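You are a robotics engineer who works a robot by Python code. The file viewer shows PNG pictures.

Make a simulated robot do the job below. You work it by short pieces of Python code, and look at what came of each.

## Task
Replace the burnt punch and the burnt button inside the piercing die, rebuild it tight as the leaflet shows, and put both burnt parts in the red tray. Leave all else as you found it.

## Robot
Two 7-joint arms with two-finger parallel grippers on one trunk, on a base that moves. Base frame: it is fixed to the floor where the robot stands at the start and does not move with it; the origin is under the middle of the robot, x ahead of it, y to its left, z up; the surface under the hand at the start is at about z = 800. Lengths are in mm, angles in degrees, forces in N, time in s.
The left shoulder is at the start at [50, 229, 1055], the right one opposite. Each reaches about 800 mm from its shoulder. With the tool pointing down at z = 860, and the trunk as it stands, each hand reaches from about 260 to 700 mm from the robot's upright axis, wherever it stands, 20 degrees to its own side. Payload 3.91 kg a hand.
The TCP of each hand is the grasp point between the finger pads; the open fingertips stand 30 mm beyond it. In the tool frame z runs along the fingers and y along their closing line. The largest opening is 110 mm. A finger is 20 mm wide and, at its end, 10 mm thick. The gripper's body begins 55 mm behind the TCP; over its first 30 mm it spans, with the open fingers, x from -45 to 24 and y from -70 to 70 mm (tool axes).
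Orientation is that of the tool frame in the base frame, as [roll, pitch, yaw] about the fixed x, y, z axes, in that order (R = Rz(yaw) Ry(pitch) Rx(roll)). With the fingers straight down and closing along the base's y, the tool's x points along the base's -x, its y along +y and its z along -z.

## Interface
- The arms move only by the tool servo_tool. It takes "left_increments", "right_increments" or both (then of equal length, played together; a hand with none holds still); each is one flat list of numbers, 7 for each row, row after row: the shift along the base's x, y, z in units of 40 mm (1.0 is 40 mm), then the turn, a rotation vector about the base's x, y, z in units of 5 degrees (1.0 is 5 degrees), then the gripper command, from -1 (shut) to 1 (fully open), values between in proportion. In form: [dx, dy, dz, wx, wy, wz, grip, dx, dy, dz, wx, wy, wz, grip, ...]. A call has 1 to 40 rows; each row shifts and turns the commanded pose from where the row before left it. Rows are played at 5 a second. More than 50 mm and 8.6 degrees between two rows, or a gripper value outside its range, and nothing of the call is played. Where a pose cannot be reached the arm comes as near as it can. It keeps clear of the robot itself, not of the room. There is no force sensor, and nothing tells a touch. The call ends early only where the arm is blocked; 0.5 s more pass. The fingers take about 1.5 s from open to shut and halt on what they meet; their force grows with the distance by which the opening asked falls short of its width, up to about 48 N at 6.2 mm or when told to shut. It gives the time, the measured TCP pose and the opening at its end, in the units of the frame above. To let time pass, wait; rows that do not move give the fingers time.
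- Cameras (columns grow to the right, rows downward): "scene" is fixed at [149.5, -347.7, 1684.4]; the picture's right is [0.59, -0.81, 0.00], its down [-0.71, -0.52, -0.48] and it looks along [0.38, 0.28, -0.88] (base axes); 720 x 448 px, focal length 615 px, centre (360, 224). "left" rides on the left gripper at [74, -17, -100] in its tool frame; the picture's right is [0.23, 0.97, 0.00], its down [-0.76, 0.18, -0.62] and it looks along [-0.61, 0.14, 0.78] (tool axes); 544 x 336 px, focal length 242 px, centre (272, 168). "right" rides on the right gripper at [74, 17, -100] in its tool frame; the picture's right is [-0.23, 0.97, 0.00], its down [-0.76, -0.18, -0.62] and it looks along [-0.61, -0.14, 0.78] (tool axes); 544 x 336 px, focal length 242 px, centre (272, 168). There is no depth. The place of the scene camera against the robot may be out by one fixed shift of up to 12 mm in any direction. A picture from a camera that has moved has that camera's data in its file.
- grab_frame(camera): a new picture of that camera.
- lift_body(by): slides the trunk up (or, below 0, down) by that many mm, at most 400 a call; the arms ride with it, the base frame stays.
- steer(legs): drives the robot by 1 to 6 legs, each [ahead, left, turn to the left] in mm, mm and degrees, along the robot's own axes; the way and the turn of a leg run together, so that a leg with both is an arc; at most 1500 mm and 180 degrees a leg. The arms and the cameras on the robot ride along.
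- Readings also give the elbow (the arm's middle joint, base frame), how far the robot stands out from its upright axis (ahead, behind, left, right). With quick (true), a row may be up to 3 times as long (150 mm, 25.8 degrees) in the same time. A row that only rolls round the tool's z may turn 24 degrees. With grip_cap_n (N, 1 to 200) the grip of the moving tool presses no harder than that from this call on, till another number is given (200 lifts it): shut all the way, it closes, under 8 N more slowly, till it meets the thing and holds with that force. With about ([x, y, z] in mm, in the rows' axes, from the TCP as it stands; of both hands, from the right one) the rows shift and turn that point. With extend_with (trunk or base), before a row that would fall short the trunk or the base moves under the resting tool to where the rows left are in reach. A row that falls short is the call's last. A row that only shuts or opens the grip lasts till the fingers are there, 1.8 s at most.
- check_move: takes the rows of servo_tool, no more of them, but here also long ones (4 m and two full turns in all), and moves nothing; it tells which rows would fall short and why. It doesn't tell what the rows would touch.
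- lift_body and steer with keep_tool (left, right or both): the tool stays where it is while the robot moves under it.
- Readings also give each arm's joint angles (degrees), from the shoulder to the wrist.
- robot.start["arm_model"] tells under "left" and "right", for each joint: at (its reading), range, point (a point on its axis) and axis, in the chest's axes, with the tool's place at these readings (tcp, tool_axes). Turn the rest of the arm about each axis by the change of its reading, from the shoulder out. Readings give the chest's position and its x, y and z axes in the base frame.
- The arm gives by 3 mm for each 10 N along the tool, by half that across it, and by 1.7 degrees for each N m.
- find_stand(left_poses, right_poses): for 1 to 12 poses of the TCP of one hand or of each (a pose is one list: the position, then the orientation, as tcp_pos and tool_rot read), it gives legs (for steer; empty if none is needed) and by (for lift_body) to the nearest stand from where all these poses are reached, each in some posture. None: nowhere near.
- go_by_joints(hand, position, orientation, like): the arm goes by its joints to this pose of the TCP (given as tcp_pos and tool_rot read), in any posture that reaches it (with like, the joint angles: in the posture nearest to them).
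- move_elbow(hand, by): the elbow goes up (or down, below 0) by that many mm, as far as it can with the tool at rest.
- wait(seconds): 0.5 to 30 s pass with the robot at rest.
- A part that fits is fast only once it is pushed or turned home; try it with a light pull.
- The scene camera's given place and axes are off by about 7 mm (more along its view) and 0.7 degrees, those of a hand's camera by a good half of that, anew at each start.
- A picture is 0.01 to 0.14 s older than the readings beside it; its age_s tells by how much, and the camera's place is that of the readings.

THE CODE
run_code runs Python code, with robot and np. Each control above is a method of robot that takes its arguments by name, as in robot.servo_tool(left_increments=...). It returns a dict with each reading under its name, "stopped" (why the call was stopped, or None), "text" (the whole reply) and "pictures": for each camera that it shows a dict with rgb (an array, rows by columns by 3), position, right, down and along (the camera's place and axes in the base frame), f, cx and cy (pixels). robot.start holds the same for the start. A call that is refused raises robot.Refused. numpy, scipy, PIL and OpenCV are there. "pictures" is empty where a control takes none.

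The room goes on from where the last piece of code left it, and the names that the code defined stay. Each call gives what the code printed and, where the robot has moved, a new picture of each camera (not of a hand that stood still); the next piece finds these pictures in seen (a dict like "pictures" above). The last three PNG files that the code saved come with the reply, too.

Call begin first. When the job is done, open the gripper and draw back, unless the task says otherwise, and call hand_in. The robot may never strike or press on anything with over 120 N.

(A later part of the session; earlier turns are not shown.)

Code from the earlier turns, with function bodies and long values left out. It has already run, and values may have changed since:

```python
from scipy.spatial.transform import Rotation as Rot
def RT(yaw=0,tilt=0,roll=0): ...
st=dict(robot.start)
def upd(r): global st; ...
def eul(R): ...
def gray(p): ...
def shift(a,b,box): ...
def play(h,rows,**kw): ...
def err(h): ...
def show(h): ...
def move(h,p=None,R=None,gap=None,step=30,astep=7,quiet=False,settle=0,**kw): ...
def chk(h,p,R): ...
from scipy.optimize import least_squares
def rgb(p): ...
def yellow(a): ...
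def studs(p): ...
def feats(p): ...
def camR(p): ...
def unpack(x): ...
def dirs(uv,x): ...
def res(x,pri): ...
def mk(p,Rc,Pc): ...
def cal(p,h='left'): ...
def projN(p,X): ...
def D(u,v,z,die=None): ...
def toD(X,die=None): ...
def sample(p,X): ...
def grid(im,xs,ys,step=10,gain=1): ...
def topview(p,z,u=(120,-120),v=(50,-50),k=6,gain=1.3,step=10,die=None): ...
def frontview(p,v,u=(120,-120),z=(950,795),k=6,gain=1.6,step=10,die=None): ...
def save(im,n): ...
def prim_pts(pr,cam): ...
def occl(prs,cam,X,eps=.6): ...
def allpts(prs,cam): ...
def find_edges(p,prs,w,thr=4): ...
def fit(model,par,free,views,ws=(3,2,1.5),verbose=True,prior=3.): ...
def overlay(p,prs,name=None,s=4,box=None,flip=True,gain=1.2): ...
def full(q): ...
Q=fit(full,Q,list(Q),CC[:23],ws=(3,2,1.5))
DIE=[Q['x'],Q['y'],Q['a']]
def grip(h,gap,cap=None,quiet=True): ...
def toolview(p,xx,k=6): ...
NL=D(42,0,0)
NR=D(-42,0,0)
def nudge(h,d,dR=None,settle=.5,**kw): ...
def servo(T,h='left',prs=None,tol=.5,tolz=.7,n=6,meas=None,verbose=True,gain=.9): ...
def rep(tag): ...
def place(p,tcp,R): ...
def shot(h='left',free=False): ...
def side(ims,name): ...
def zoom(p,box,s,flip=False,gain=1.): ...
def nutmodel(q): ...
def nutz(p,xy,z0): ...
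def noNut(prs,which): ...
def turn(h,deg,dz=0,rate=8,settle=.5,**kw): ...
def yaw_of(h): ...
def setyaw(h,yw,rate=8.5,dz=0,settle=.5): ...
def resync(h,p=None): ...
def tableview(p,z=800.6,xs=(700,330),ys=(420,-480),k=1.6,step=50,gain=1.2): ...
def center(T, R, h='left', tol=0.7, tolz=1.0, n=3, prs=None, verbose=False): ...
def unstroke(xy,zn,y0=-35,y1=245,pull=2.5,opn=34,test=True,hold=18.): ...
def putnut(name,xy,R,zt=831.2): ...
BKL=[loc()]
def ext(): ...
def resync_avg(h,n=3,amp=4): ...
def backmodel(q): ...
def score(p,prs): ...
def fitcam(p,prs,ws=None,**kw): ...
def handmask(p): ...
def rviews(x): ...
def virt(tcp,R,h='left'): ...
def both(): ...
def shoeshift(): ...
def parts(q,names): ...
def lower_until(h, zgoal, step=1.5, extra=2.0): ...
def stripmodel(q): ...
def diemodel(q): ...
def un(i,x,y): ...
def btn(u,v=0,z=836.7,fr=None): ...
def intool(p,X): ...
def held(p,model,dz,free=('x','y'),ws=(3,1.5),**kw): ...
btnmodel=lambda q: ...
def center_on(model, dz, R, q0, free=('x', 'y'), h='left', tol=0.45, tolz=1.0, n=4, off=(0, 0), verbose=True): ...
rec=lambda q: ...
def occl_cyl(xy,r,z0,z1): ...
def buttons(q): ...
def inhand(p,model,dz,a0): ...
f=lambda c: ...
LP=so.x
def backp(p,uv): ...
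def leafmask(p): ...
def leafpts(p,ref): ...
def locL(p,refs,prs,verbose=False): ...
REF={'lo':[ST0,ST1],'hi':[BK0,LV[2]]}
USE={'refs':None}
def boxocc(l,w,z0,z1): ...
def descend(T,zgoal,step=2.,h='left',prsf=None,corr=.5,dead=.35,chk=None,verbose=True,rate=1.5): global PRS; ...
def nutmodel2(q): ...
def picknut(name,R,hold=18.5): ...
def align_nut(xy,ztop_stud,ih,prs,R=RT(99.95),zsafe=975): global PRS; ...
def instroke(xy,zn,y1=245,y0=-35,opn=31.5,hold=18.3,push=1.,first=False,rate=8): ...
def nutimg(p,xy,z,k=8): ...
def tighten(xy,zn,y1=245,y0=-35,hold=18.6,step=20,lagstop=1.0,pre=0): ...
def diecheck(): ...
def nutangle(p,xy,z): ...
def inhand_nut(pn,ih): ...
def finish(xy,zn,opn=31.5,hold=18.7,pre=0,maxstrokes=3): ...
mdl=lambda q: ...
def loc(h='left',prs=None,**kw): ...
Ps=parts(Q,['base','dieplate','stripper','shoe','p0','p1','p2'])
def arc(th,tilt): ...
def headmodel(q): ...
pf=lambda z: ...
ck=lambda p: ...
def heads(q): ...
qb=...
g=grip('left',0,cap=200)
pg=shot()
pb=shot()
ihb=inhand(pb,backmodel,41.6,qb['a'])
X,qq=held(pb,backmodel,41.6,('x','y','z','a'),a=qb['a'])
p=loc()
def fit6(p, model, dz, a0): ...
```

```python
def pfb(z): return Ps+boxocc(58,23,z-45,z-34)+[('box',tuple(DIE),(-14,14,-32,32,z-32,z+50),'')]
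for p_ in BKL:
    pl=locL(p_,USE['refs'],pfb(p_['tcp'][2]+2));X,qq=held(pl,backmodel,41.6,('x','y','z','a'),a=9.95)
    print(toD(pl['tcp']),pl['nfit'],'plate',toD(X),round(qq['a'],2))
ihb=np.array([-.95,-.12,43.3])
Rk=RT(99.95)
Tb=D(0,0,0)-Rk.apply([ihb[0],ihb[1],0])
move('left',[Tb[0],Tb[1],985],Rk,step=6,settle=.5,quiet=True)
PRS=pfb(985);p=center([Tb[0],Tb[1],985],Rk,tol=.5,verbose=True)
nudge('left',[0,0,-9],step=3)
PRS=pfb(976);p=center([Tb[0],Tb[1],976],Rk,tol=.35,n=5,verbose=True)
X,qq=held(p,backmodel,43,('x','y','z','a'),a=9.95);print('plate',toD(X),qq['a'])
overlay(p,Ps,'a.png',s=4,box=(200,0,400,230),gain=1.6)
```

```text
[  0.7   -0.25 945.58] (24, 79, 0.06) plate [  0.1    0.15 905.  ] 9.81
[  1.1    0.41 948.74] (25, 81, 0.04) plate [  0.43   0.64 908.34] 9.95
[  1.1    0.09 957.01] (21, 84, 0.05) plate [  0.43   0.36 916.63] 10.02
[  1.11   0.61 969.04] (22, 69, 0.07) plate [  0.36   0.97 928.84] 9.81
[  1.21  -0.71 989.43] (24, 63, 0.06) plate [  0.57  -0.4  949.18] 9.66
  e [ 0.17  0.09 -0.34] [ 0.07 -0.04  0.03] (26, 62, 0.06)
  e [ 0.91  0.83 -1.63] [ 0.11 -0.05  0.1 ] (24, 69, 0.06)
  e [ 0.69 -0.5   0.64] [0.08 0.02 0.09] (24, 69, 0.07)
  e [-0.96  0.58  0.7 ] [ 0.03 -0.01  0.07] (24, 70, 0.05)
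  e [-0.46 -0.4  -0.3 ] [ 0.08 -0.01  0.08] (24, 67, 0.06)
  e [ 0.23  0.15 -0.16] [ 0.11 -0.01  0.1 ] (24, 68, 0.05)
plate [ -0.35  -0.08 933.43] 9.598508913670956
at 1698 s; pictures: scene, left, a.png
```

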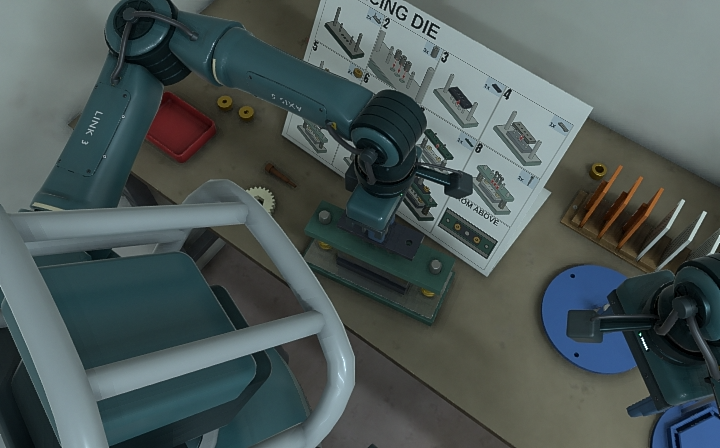

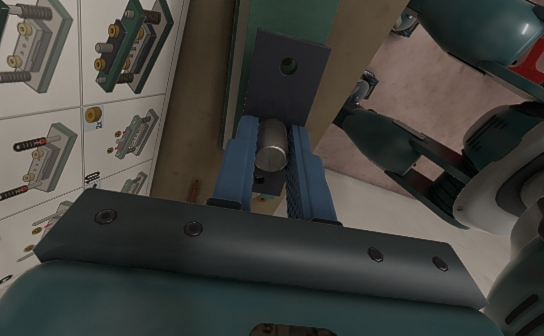

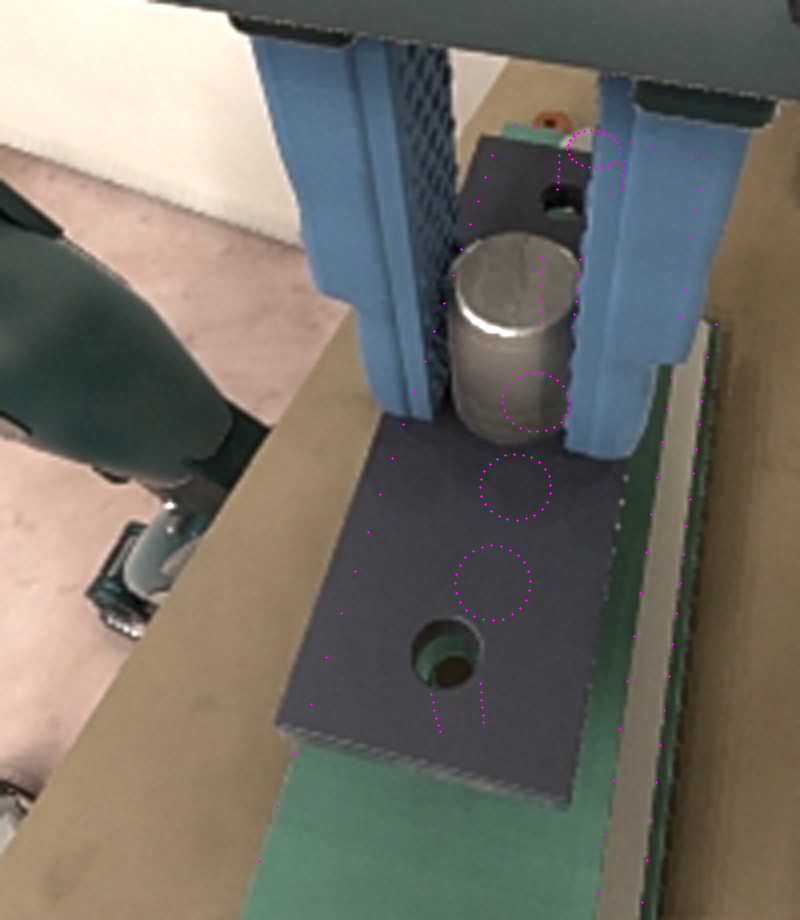

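```python
bx=(268,46,310,88)
side([zoom(x,bx,7,gain=1.8) for x in (BKL[0],BKL[2],BKL[3],p,BKL[4])],'b.png')
print(projN(p,np.array([D(-42,0,927.5),D(-42,0,896),D(-42,0,941.4),D(-42,0,933.4)])))
```

```text
[[286.44  60.26]
 [284.43  47.91]
 [287.56  67.18]
 [286.89  63.07]]
at 1698 s; pictures: b.png
```

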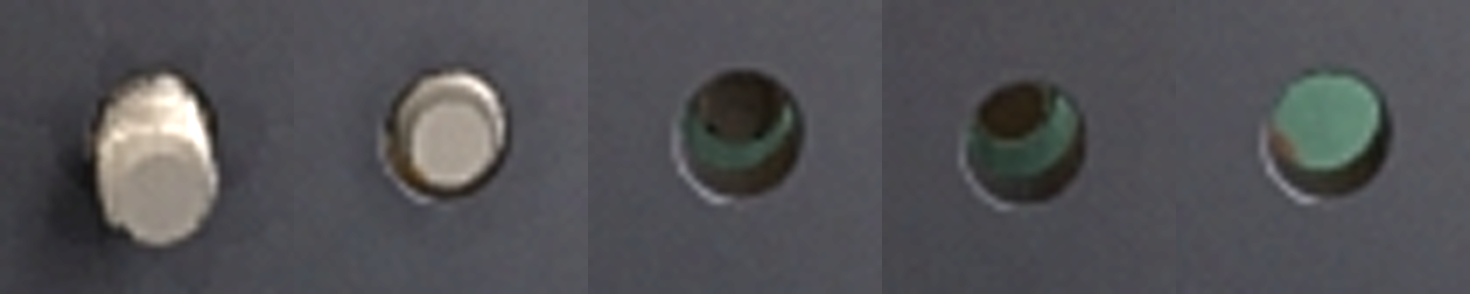

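```python
Tb2=Tb+D(.2,.3,0)-D(0,0,0)
def ckb(p):
    X,qq=held(p,backmodel,43,('x','y','z','a'),a=9.95);return ('plate',toD(X),round(qq['a'],2),'inhand',intool(p,X))
nudge('left',[0,0,0],Rot.from_euler('z',.3,degrees=True))
LB=descend([Tb2[0],Tb2[1],0],960,2.,prsf=pfb,chk=ckb)
side([zoom(x,bx,5,gain=1.8) for x in LB[-7:]],'b.png')
```

```text
[  0.02  -0.5  973.69] (23, 65, 0.07) ('plate', array([ -0.03,  -0.06, 930.9 ]), np.float64(10.09), 'inhand', array([-0.76, -0.28, 42.79]))
   [  0.57   0.71 971.38] (23, 67, 0.07) ('plate', array([  0.47,   1.17, 928.7 ]), np.float64(10.16), 'inhand', array([-0.74, -0.29, 42.68]))
   [ -0.02   0.17 969.83] (23, 70, 0.08) ('plate', array([ -0.18,   0.6 , 927.31]), np.float64(10.12), 'inhand', array([-0.65, -0.29, 42.52]))
   [ -0.27   0.33 968.22] (23, 76, 0.05) ('plate', array([ -0.46,   0.77, 925.86]), np.float64(10.16), 'inhand', array([-0.6 , -0.31, 42.36]))
   [ -0.81  -0.31 965.73] (23, 72, 0.06) ('plate', array([ -1.23,   0.66, 923.44]), np.float64(9.29), 'inhand', array([-0.38, -0.81, 42.29]))
   [  0.03  -0.42 963.33] (22, 80, 0.05) ('plate', array([ -0.25,   0.75, 920.83]), np.float64(9.12), 'inhand', array([-0.52, -1.05, 42.49]))
   [ -0.01  -0.4  962.24] (22, 85, 0.06) ('plate', array([ -0.08,   0.1 , 919.04]), np.float64(10.21), 'inhand', array([-0.74, -0.36, 43.19]))
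   [ -0.07  -0.17 960.62] (22, 84, 0.05) ('plate', array([ -0.1 ,   0.37, 917.78]), np.float64(10.2), 'inhand', array([-0.78, -0.38, 42.85]))
   [ -0.07  -0.03 959.57] (22, 87, 0.06) ('plate', array([ -0.05,   0.47, 916.81]), np.float64(10.14), 'inhand', array([-0.83, -0.37, 42.75]))
at 1710 s; pictures: scene, left, b.png
```

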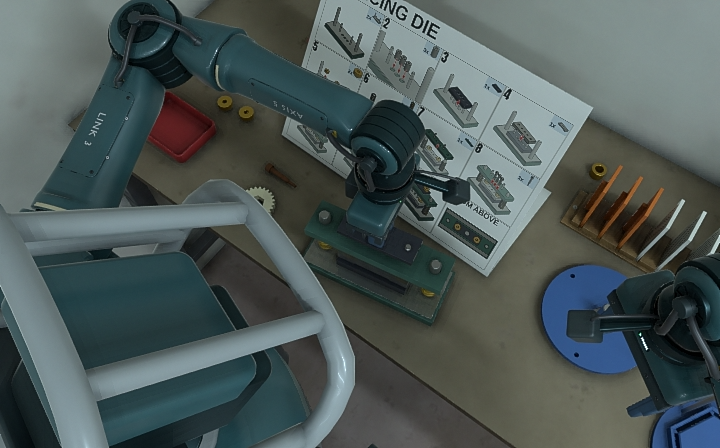

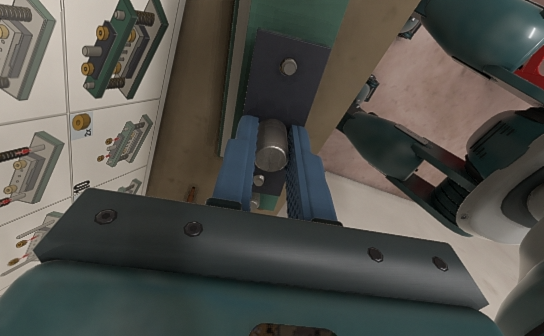

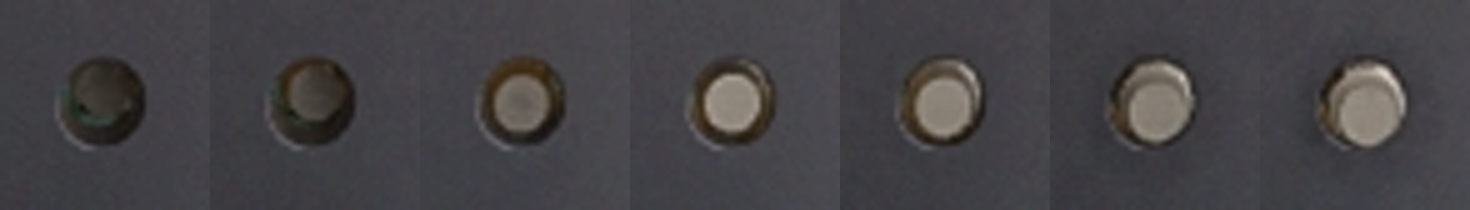

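```python
LB2=descend([Tb2[0],Tb2[1],0],947.0,2.,prsf=pfb,chk=ckb)
side([zoom(x,(220,10,350,230),4,gain=1.6) for x in (BKL[0],LB2[-1])],'b.png')
show('left')
```

```text
[ -0.09   0.19 957.28] (21, 80, 0.06) ('plate', array([ -0.21,   0.67, 914.68]), np.float64(10.07), 'inhand', array([-0.69, -0.35, 42.61]))
   [ -0.54  -0.7  955.08] (24, 80, 0.05) ('plate', array([ -1.26,  -0.04, 913.03]), np.float64(10.03), 'inhand', array([-0.1 , -0.48, 42.04]))
   [  0.54   0.12 953.03] (23, 88, 0.05) ('plate', array([  0.57,   0.21, 910.59]), np.float64(9.43), 'inhand', array([-0.85,  0.06, 42.43]))
   [  0.52   0.26 951.65] (25, 82, 0.06) ('plate', array([  0.4 ,   0.71, 908.95]), np.float64(10.01), 'inhand', array([-0.71, -0.35, 42.7 ]))
   [  0.51   0.3  949.29] (25, 72, 0.05) ('plate', array([  0.53,   0.71, 905.95]), np.float64(10.22), 'inhand', array([-0.85, -0.32, 43.34]))
   [  0.41   0.25 948.48] (27, 76, 0.06) ('plate', array([  0.35,   0.71, 905.32]), np.float64(10.21), 'inhand', array([-0.84, -0.31, 43.16]))
   [  0.07   0.35 948.52] (27, 80, 0.06) ('plate', array([  0.09,   0.78, 905.48]), np.float64(10.16), 'inhand', array([-0.84, -0.34, 43.04]))
  no longer sinking
left cmd [ 464.02 -151.85  945.68] err [0.88 0.55 1.92] [-0.02  0.17  0.05] gap 19.1 q [104.3, 19.3, -90.4, 105.3, -75.7, 90.6, 5.9] t 1717.9
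at 1718 s; pictures: scene, left, b.png
```

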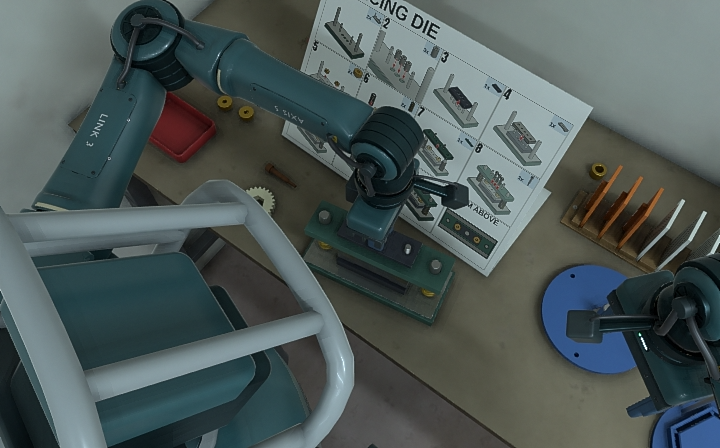

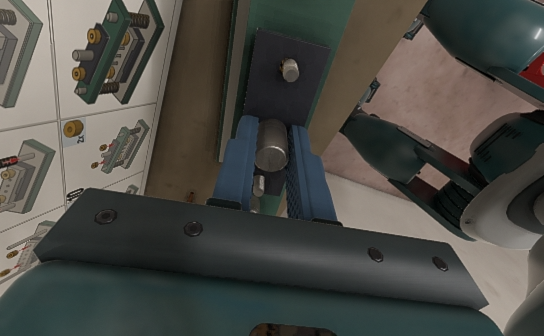

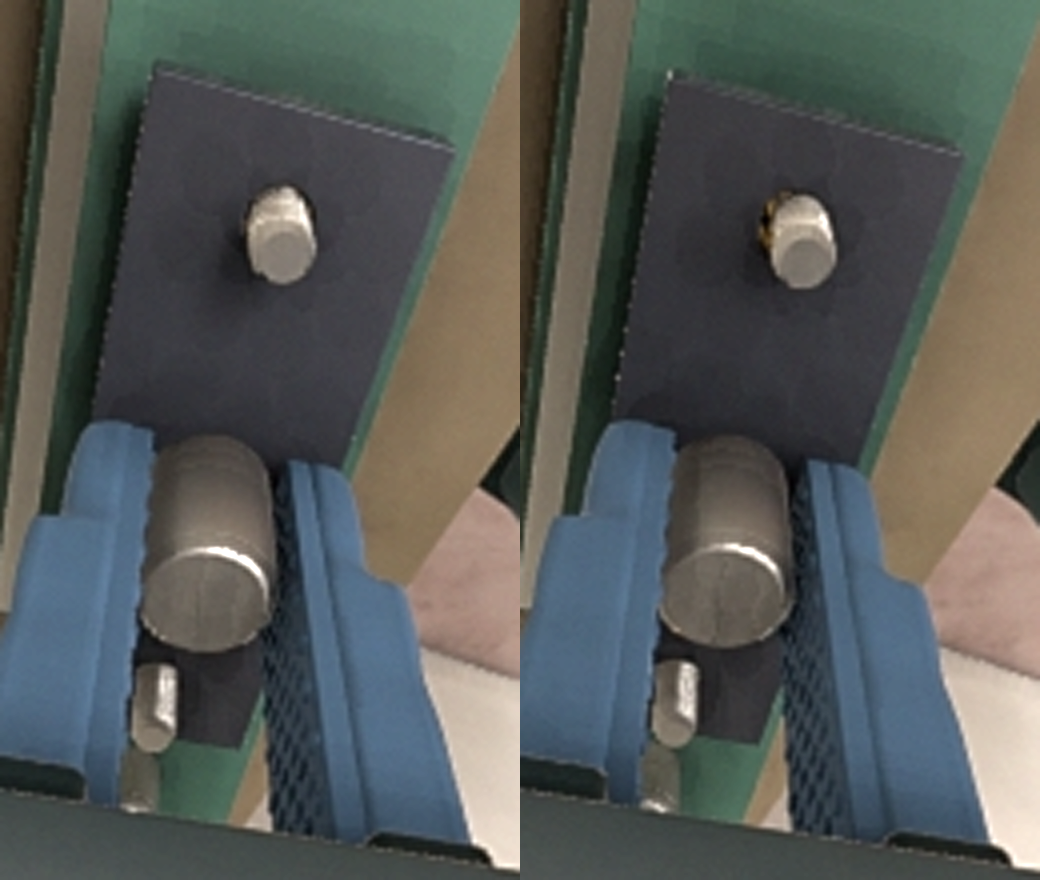

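```python
nudge('left',D(0,-.5,1.2)-D(0,0,0),step=1.5)
p=loc();print(toD(p['tcp']),ckb(p))
grip('left',36);upd(robot.wait(seconds=.5))
p=loc();resync('left',p);print(toD(p['tcp']),ckb(p))
nudge('left',[0,0,40],step=8)
PRS=parts(Q,['base','dieplate','stripper','shoe','backing'])
p=loc();qq=fit(backmodel,dict(x=DIE[0],y=DIE[1],a=9.95,z=904.3),['x','y','a'],[p]);print(toD(np.array([qq['x'],qq['y'],0])))
overlay(p,PRS,'a.png',s=4,box=(200,0,400,230),gain=1.6)
print(diecheck())
```

```text
[ -1.03  -0.05 948.36] ('plate', array([ -0.13,   0.29, 904.82]), np.float64(10.39), 'inhand', array([-1.  , -0.32, 43.54]))
[ -1.08  -0.21 947.35] ('plate', array([ -0.52,   0.17, 905.48]), np.float64(10.44), 'inhand', array([-0.56, -0.41, 41.87]))
{'x': 463.66, 'y': -150.27, 'a': 10.45} n 108 med 0.22
[0.1  0.07 0.  ]
[ 0.13 -0.  ]
at 1722 s; pictures: scene, left, a.png
```

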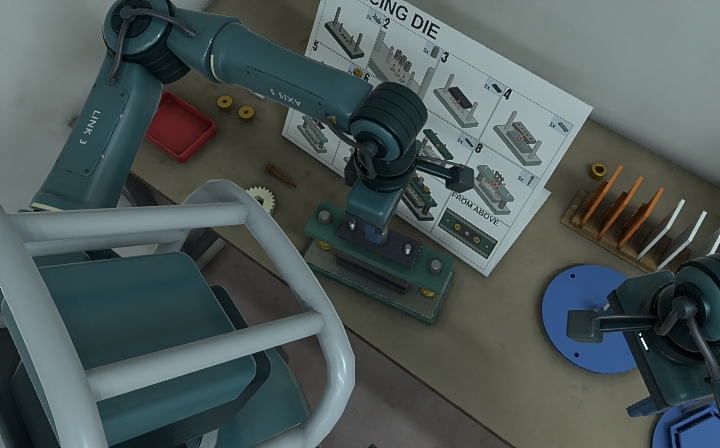

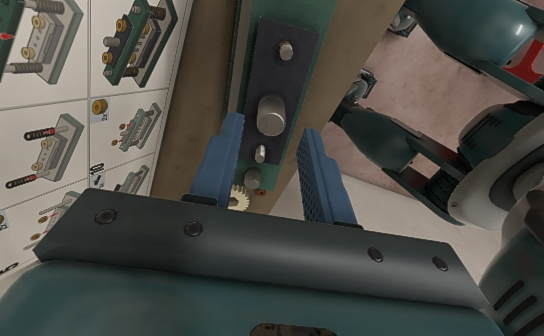

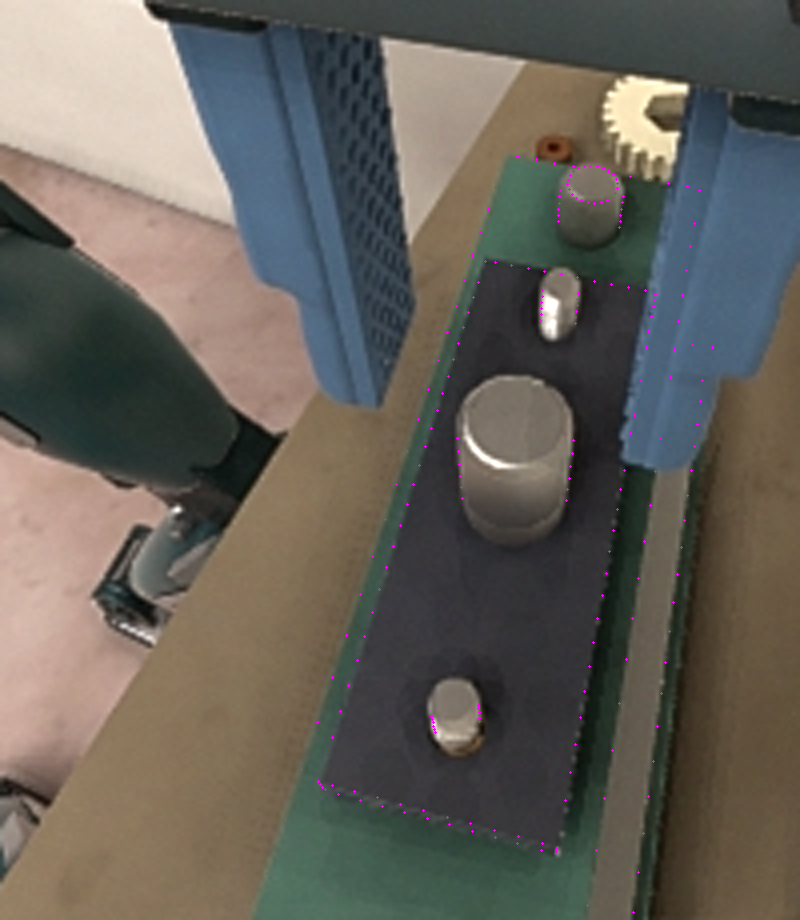

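```python
USE['refs']=None
nudge('left',[0,0,15],step=15,settle=0)
move('left',[480,100,1000],RT(30),quiet=True);ext()
pn,ih=picknut('T2',RT(30),hold=19);ext()
ih=inhand_nut(pn,ih);print(ih)
X,qq=held(pn,nutmodel2,ih[2])
overlay(pn,nutmodel2(qq),'a.png',s=5,box=(200,70,350,230),gain=1.4)
```

```text
left extent y 388.3 elbow [298.6, 322.5, 1090.4]
  e [-0.66  1.    1.94] [0.01 0.02 0.12] {'x': 564.86, 'y': 203.23}
  e [0.15 0.28 0.46] [0.   0.08 0.07] {'x': 564.59, 'y': 202.49}
  e [ 0.65 -0.55 -1.54] [-0.04  0.08  0.13] {'x': 565.77, 'y': 204.02, 'z': 814.22}
  e [-0.33  0.63 -0.17] [0.01 0.01 0.08] {'x': 565.86, 'y': 203.88, 'z': 815.03}
  e [ 0.43 -0.09 -0.27] [-0.11 -0.03  0.09] {'x': 565.24, 'y': 203.86, 'z': 814.47}
gap 24.6 dz by reading 18.79 in hand [-0.35 -0.21 19.4 ] [-0.13 -0.23 19.  ]
left extent y 383.7 elbow [302.5, 324.6, 1083.6]
[ 0.11 -0.3  18.6 ]
at 1739 s; pictures: scene, left, a.png
```

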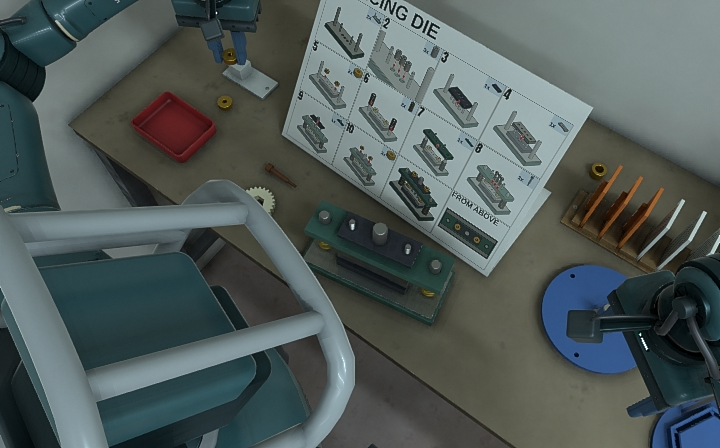

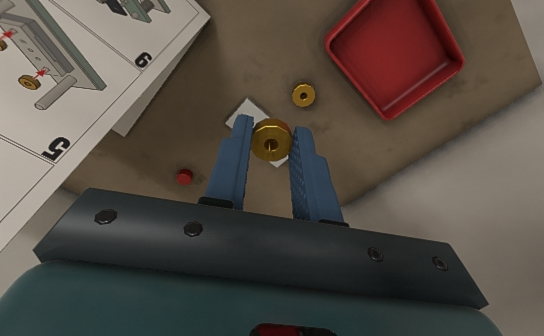

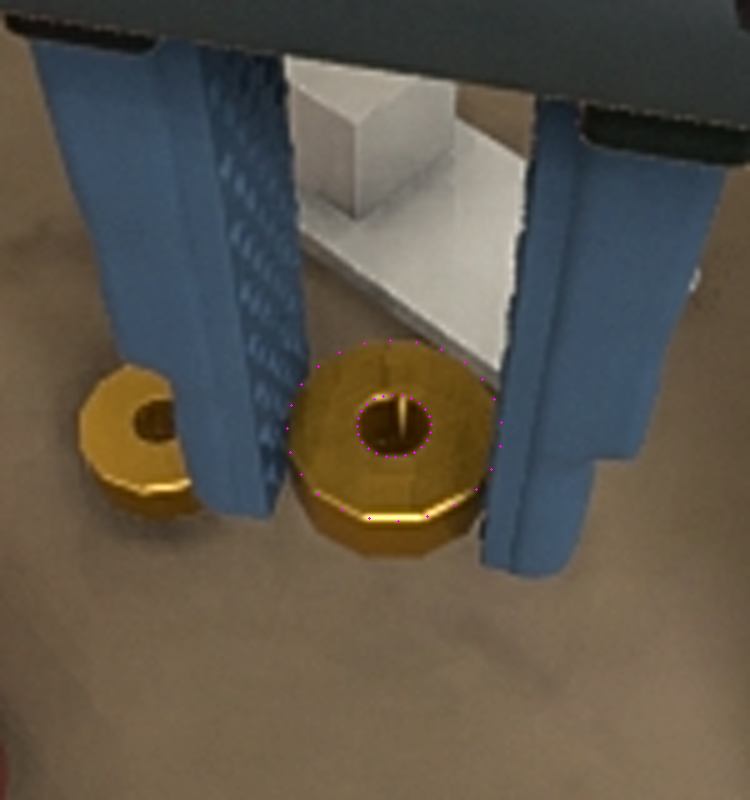

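```python
nudge('left',[-40,-40,30],step=25,settle=0)
move('left',[480,50,1005],RT(60),quiet=True)
USE['refs']=REF['hi']
PT=parts(Q,['base','dieplate','stripper','shoe','backing'])
T,pf,p=align_nut(NR,927.5,ih,PT,zsafe=1005)
print(toD(p['tcp']),toD(T),'in hand',intool(p,held(p,nutmodel2,ih[2])[0]))
overlay(p,PT,'a.png',s=4,box=(200,0,400,230),gain=1.6)
```

```text
e [-0.99 -0.02  0.32] [-0.12  0.13  0.02] (170, 65, 0.07)
  e [-0.15  0.54 -0.67] [-0.12  0.15  0.04] (169, 67, 0.09)
  e [ 0.14  0.37 -1.52] [-0.15  0.11  0.01] (169, 67, 0.06)
  e [ 0.27  0.41 -0.27] [-0.15  0.17  0.02] (164, 65, 0.07)
  e [0.18 0.32 0.74] [-0.14  0.1   0.03] (162, 69, 0.09)
[-42.17  -0.54 961.85] [-41.89  -0.3    0.  ] in hand [ 0.08 -0.17 18.6 ]
at 1750 s; pictures: scene, left, a.png
```

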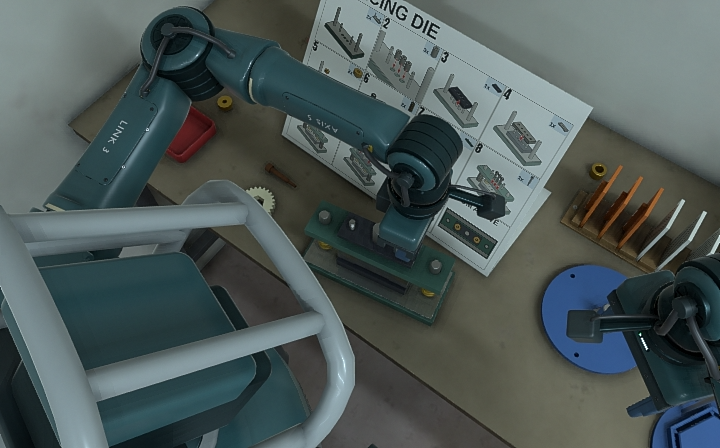

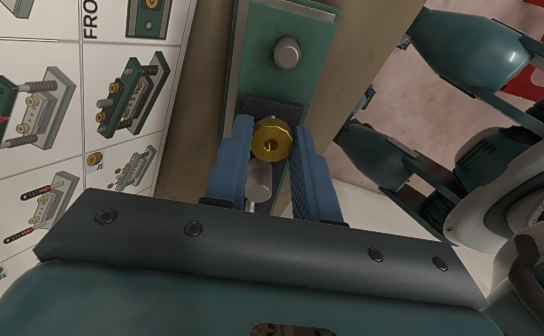

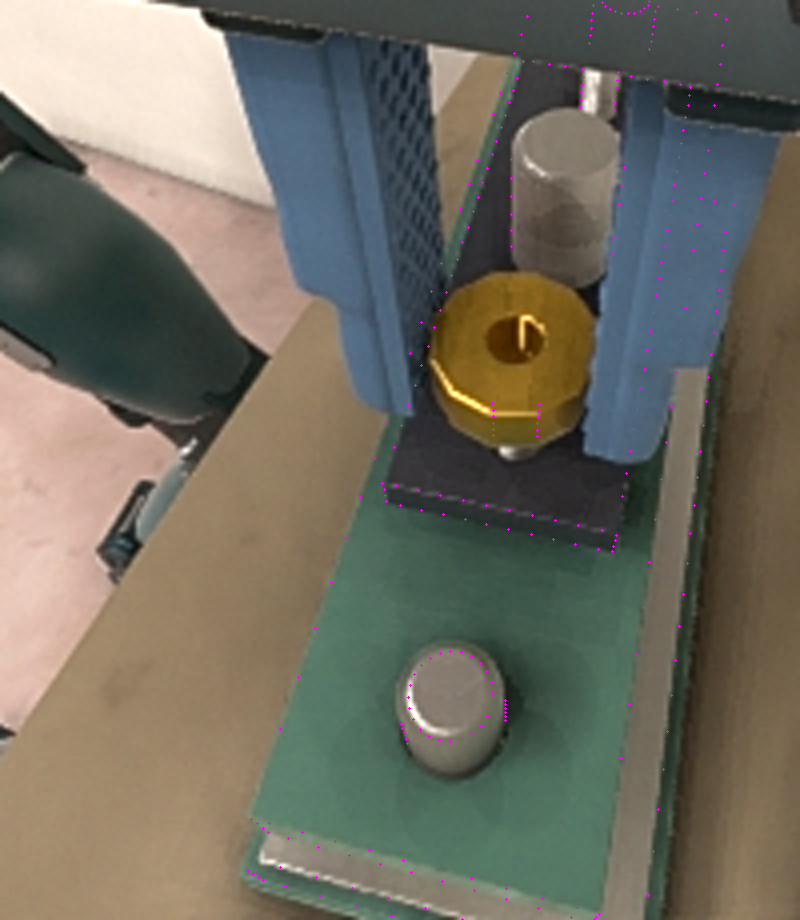

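```python
ckn=lambda p:intool(p,held(p,nutmodel2,ih[2])[0])
LN=descend(T,930.3+ih[2],1.8,prsf=pf,chk=ckn)
p=LN[-1];print('nut top',nutz(p,NR,931.8));show('left')
overlay(p,PT,'a.png',s=4,box=(200,0,400,230),gain=1.6)
```

```text
[ -0.11  -0.24 960.19] (160, 66, 0.07) [ 0.09 -0.17 18.6 ]
   [  0.02  -0.39 958.81] (157, 62, 0.06) [ 0.09 -0.15 18.6 ]
   [ -0.03  -0.4  956.49] (160, 65, 0.06) [ 0.07 -0.16 18.6 ]
   [ -0.1   -0.3  954.18] (154, 69, 0.06) [ 0.07 -0.16 18.6 ]
   [ -0.29  -0.18 951.24] (153, 62, 0.06) [ 0.12 -0.22 18.6 ]
   [ -0.31  -0.09 951.21] (151, 59, 0.06) [ 0.13 -0.18 18.6 ]
   [ -0.37  -0.21 951.21] (155, 66, 0.07) [ 0.1  -0.22 18.6 ]
  no longer sinking
nut top 932.1810932350805
left cmd [ 470.84 -191.76  949.25] err [-1.34  1.06  1.75] [-0.12  0.   -0.02] gap 24.6 q [103.8, 11.7, -89.4, 98.3, -76.3, 91.4, 6.3] t 1758.2
at 1758 s; pictures: scene, left, a.png
```

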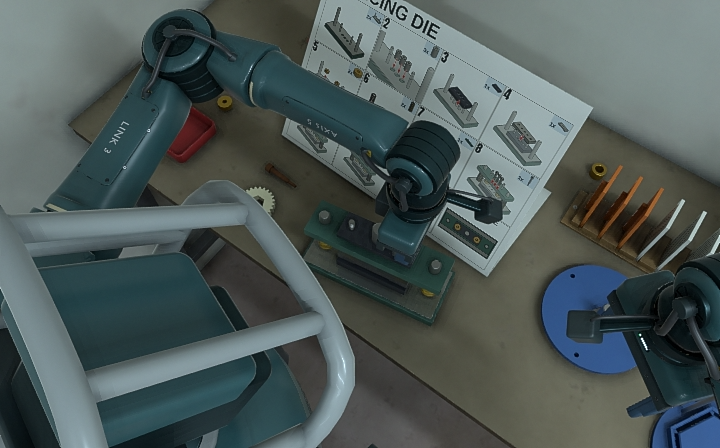

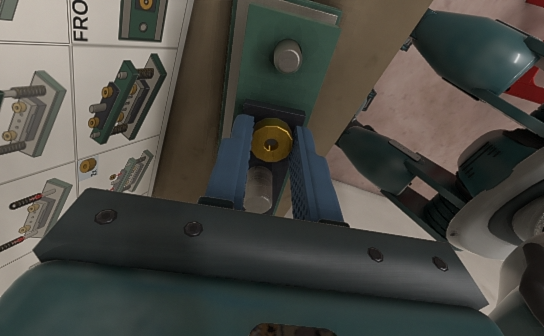

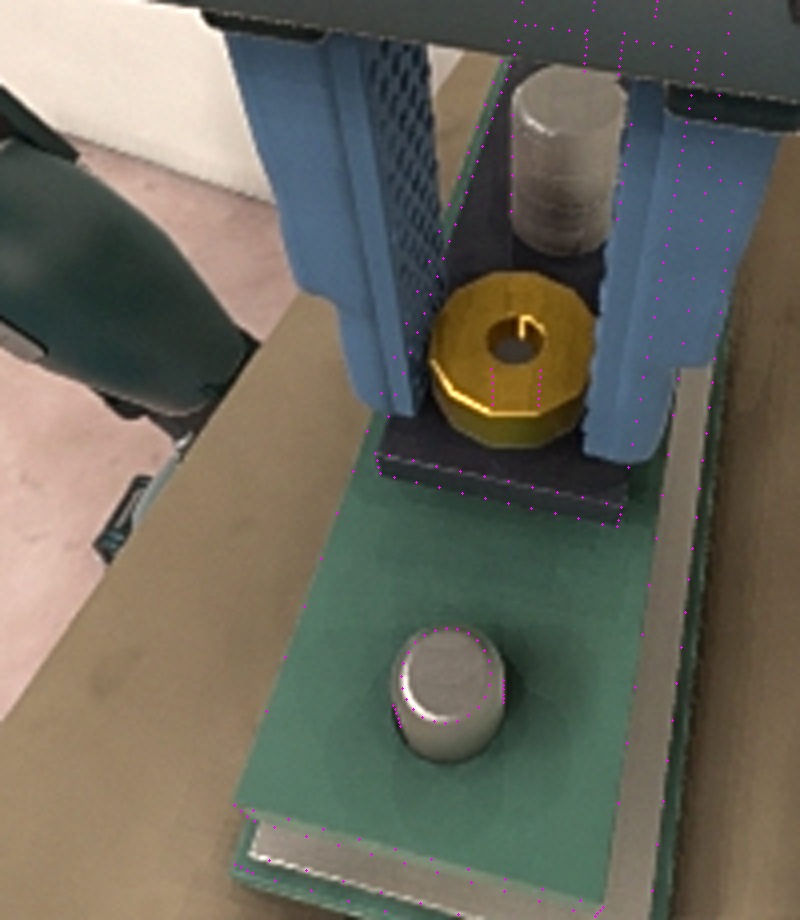

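```python
USE['refs']=None
PRS=PT+occl_cyl(NR,14,912,933)
zn,pe,p=instroke(NR,932.2,first=True,opn=34)
zn,pe,p=instroke(NR,zn,opn=34,push=1.)
print(diecheck())
overlay(p,PT+nutmodel(dict(x=NR[0],y=NR[1],z=zn)),'a.png',s=4,box=(130,30,420,230),gain=1.6)
```

```text
end tcp [ -0.5    0.35 950.71] yaw lag -0.0 nut top 930.67 (251, 0.22)
end tcp [  0.1   -0.14 947.62] yaw lag -0.0 nut top 929.69 (250, 0.24)
[0.12 0.03]
at 1781 s; pictures: scene, left, a.png
```

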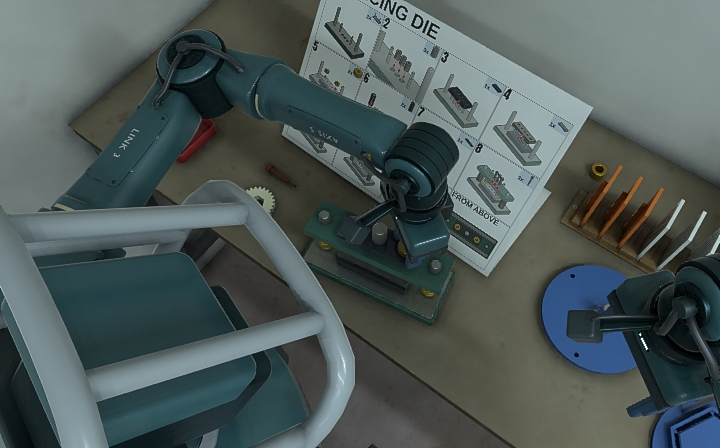

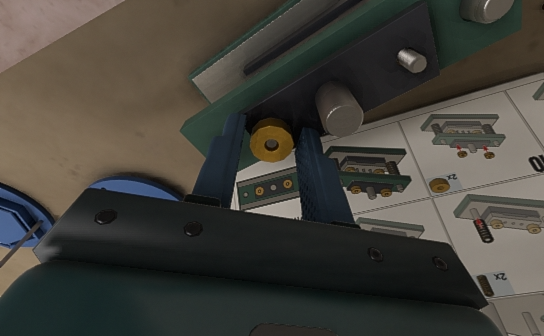

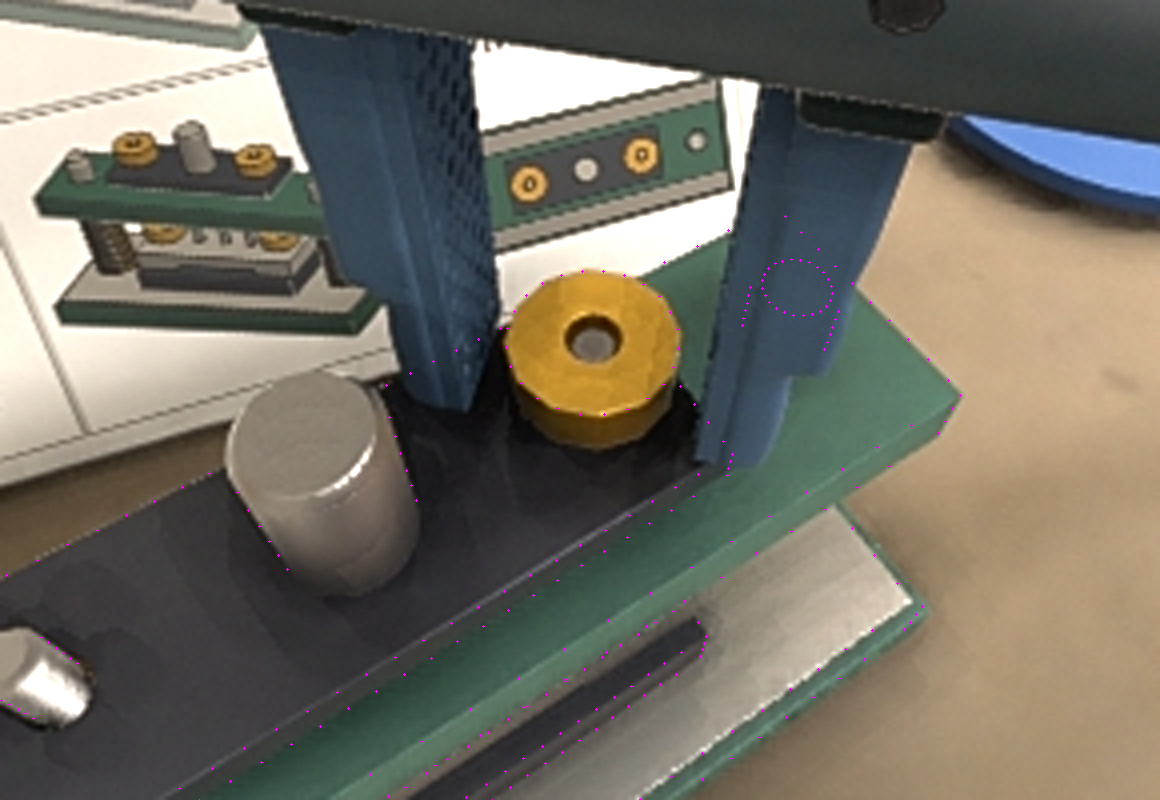

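```python
for k in range(3):
    zn,pe,p=instroke(NR,zn,opn=34,push=0)
znR=zn
print(diecheck())
overlay(p,PT+nutmodel(dict(x=NR[0],y=NR[1],z=zn)),'a.png',s=4,box=(130,30,420,230),gain=1.6)
```

```text
end tcp [  0.25  -0.45 947.46] yaw lag -0.2 nut top 928.8 (248, 0.23)
end tcp [ -0.47   0.24 945.42] yaw lag -0.2 nut top 927.87 (249, 0.25)
end tcp [ -1.43   1.03 944.78] yaw lag -0.4 nut top 927.01 (245, 0.23)
[ 0.15 -0.06]
at 1835 s; pictures: scene, a.png
```

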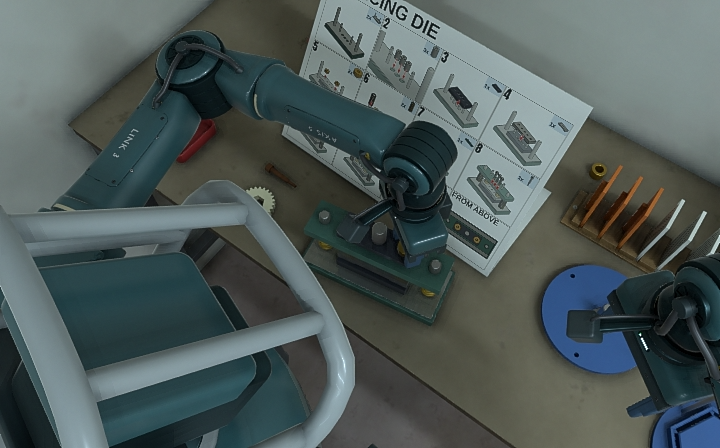

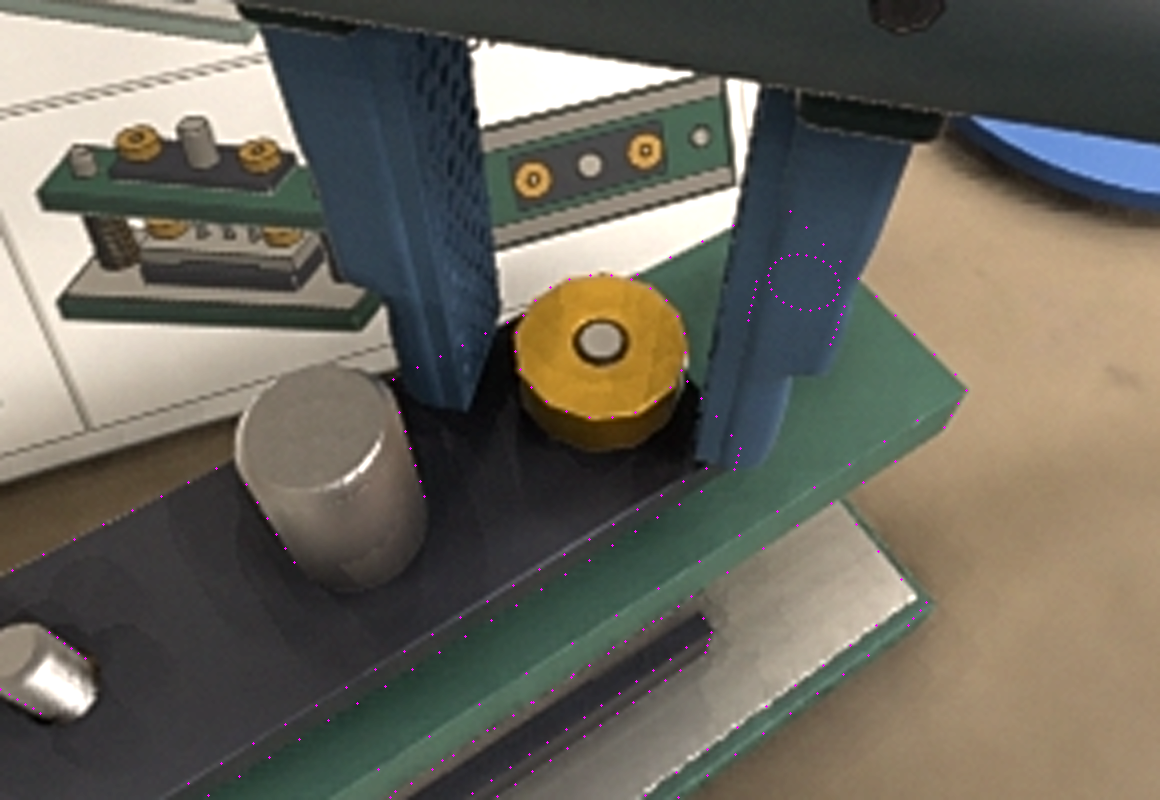

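```python
nudge('left',[0,0,20],step=6,settle=0)
move('left',[NR[0],NR[1],1005],RT(-35),step=15,quiet=True)
move('left',[470,-100,1005],RT(10),quiet=True)
move('left',[480,100,1000],RT(30),quiet=True);ext()
pn,ih=picknut('T1',RT(30),hold=19);ext()
ih=inhand_nut(pn,ih);print(ih)
X,qq=held(pn,nutmodel2,ih[2])
overlay(pn,nutmodel2(qq),'a.png',s=5,box=(200,70,350,230),gain=1.4)
```

```text
left extent y 386.2 elbow [292.0, 322.8, 1104.6]
  e [-0.98 -1.07  1.54] [ 0.54 -0.09 -0.12] {'x': 560.37, 'y': 249.07}
  e [-0.23 -0.35  0.18] [ 0.21 -0.38 -0.11] {'x': 560.18, 'y': 249.31}
  e [ 1.66  1.44 -0.82] [ 0.17 -0.34 -0.12] {'x': 560.6, 'y': 248.65, 'z': 814.69}
  e [-0.2  -0.08  0.35] [-0.28 -0.09 -0.12] {'x': 560.36, 'y': 248.92, 'z': 813.38}
gap 23.0 dz by reading 17.03 in hand [-0.53  0.06 20.14] [ 0.13 -0.08 19.  ]
left extent y 389.1 elbow [280.5, 330.2, 1089.8]
[-0.05 -0.04 19.34]
at 1854 s; pictures: scene, left, a.png
```

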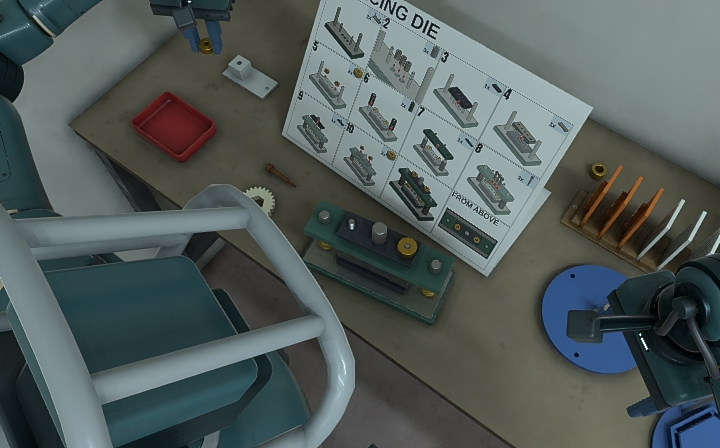

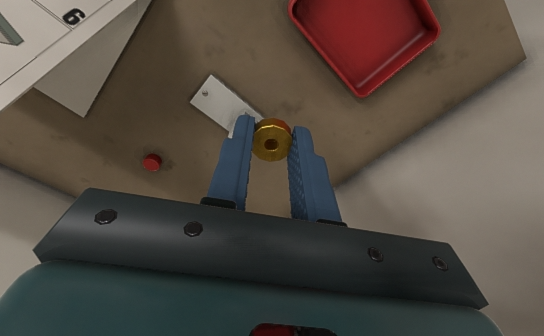

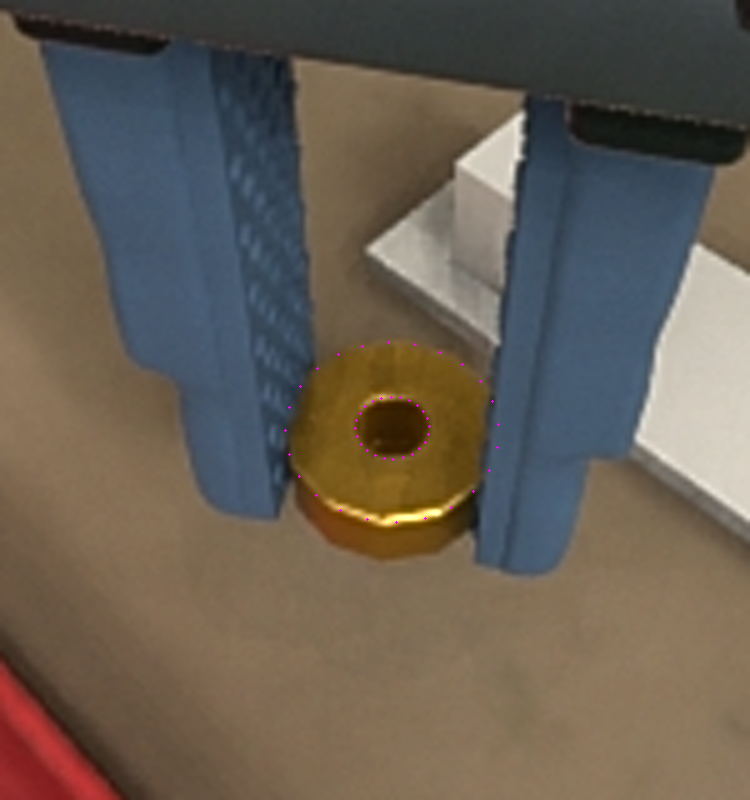

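```python
nudge('left',[-40,-40,30],step=25,settle=0)
move('left',[480,50,1005],RT(60),quiet=True)
USE['refs']=REF['hi']
PT2=PT+occl_cyl(NR,14,912,928)
T,pf,p=align_nut(NL,927.5,ih,PT2,zsafe=1005)
print(toD(p['tcp']),toD(T),'in hand',intool(p,held(p,nutmodel2,ih[2])[0]))
overlay(p,PT2,'a.png',s=4,box=(200,0,400,230),gain=1.6)
```

```text
Traceback (most recent call last):
  File "code82", line 33, in locL
    r=[leafpts(p,rf) for rf in refs];XL=np.vstack([a for a,b in r]);UL=np.vstack([b for a,b in r])
       ~~~~~~~^^^^^^
  File "code82", line 19, in leafpts
    m,X=leafmask(p);q=(projN(ref,X)-.5).astype(np.float32)
        ~~~~~~~~^^^
  File "code82", line 15, in leafmask
    v,u=np.mgrid[0:336,0:544];X,t=backp(p,np.c_[u.ravel()+.5,v.ravel()+.5])
                                  ~~~~~^^^^^^^^^^^^^^^^^^^^^^^^^^^^^^^^^^^^
  File "code82", line 13, in backp
    t=(LD-LN@p['position'])/(d@LN);return p['position']+d*t[:,None],t
          ~~^~~~~~~~~~~~~~
ValueError: matmul: Input operand 1 has a mismatch in its core dimension 0, with gufunc signature (n?,k),(k,m?)->(n?,m?) (size 3 is different from 8)
at 1860 s; pictures: scene, left
```

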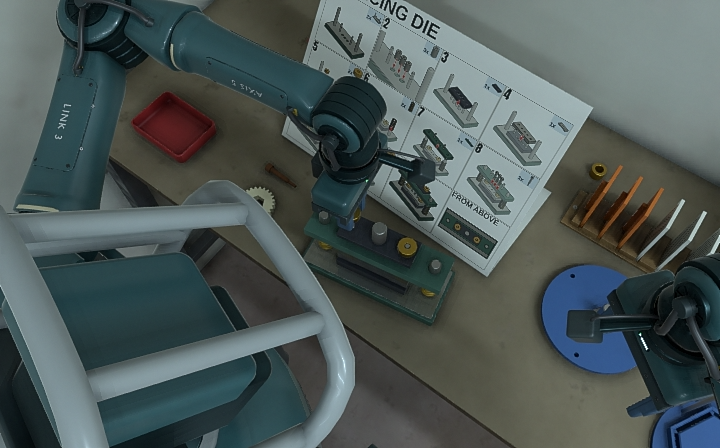

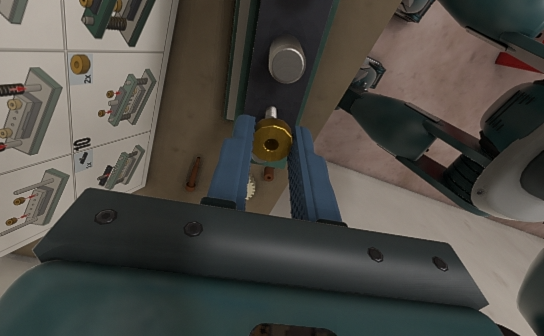

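```python
print(LP,LP[0]-LP[2]*800)
LN=np.array([1,-LP[1],-LP[2]])
T,pf,p=align_nut(NL,927.5,ih,PT2,zsafe=975)
print(toD(p['tcp']),toD(T),'in hand',intool(p,held(p,nutmodel2,ih[2])[0]))
overlay(p,PT2,'a.png',s=4,box=(200,0,400,230),gain=1.6)
```

```text
[561.85   0.04   0.57] 102.38509431890759
  e [ 1.32 -1.22 -1.37] [-0.16  0.31  0.29] (88, 53, 0.07)
  e [ 0.16  1.01 -0.06] [-0.28  0.35 -0.34] (93, 52, 0.06)
  e [-0.19  0.1  -0.04] [ 0.15 -0.14  0.3 ] (86, 52, 0.08)
  e [ 0.11 -0.75 -0.66] [ 0.17 -0.15  0.27] (90, 50, 0.1)
  e [-0.35  0.13  0.8 ] [ 0.13 -0.08 -0.22] (103, 55, 0.11)
[ 41.76   0.28 962.54] [41.95 -0.04  0.  ] in hand [-0.11  0.06 19.34]
at 1866 s; pictures: scene, left, a.png
```

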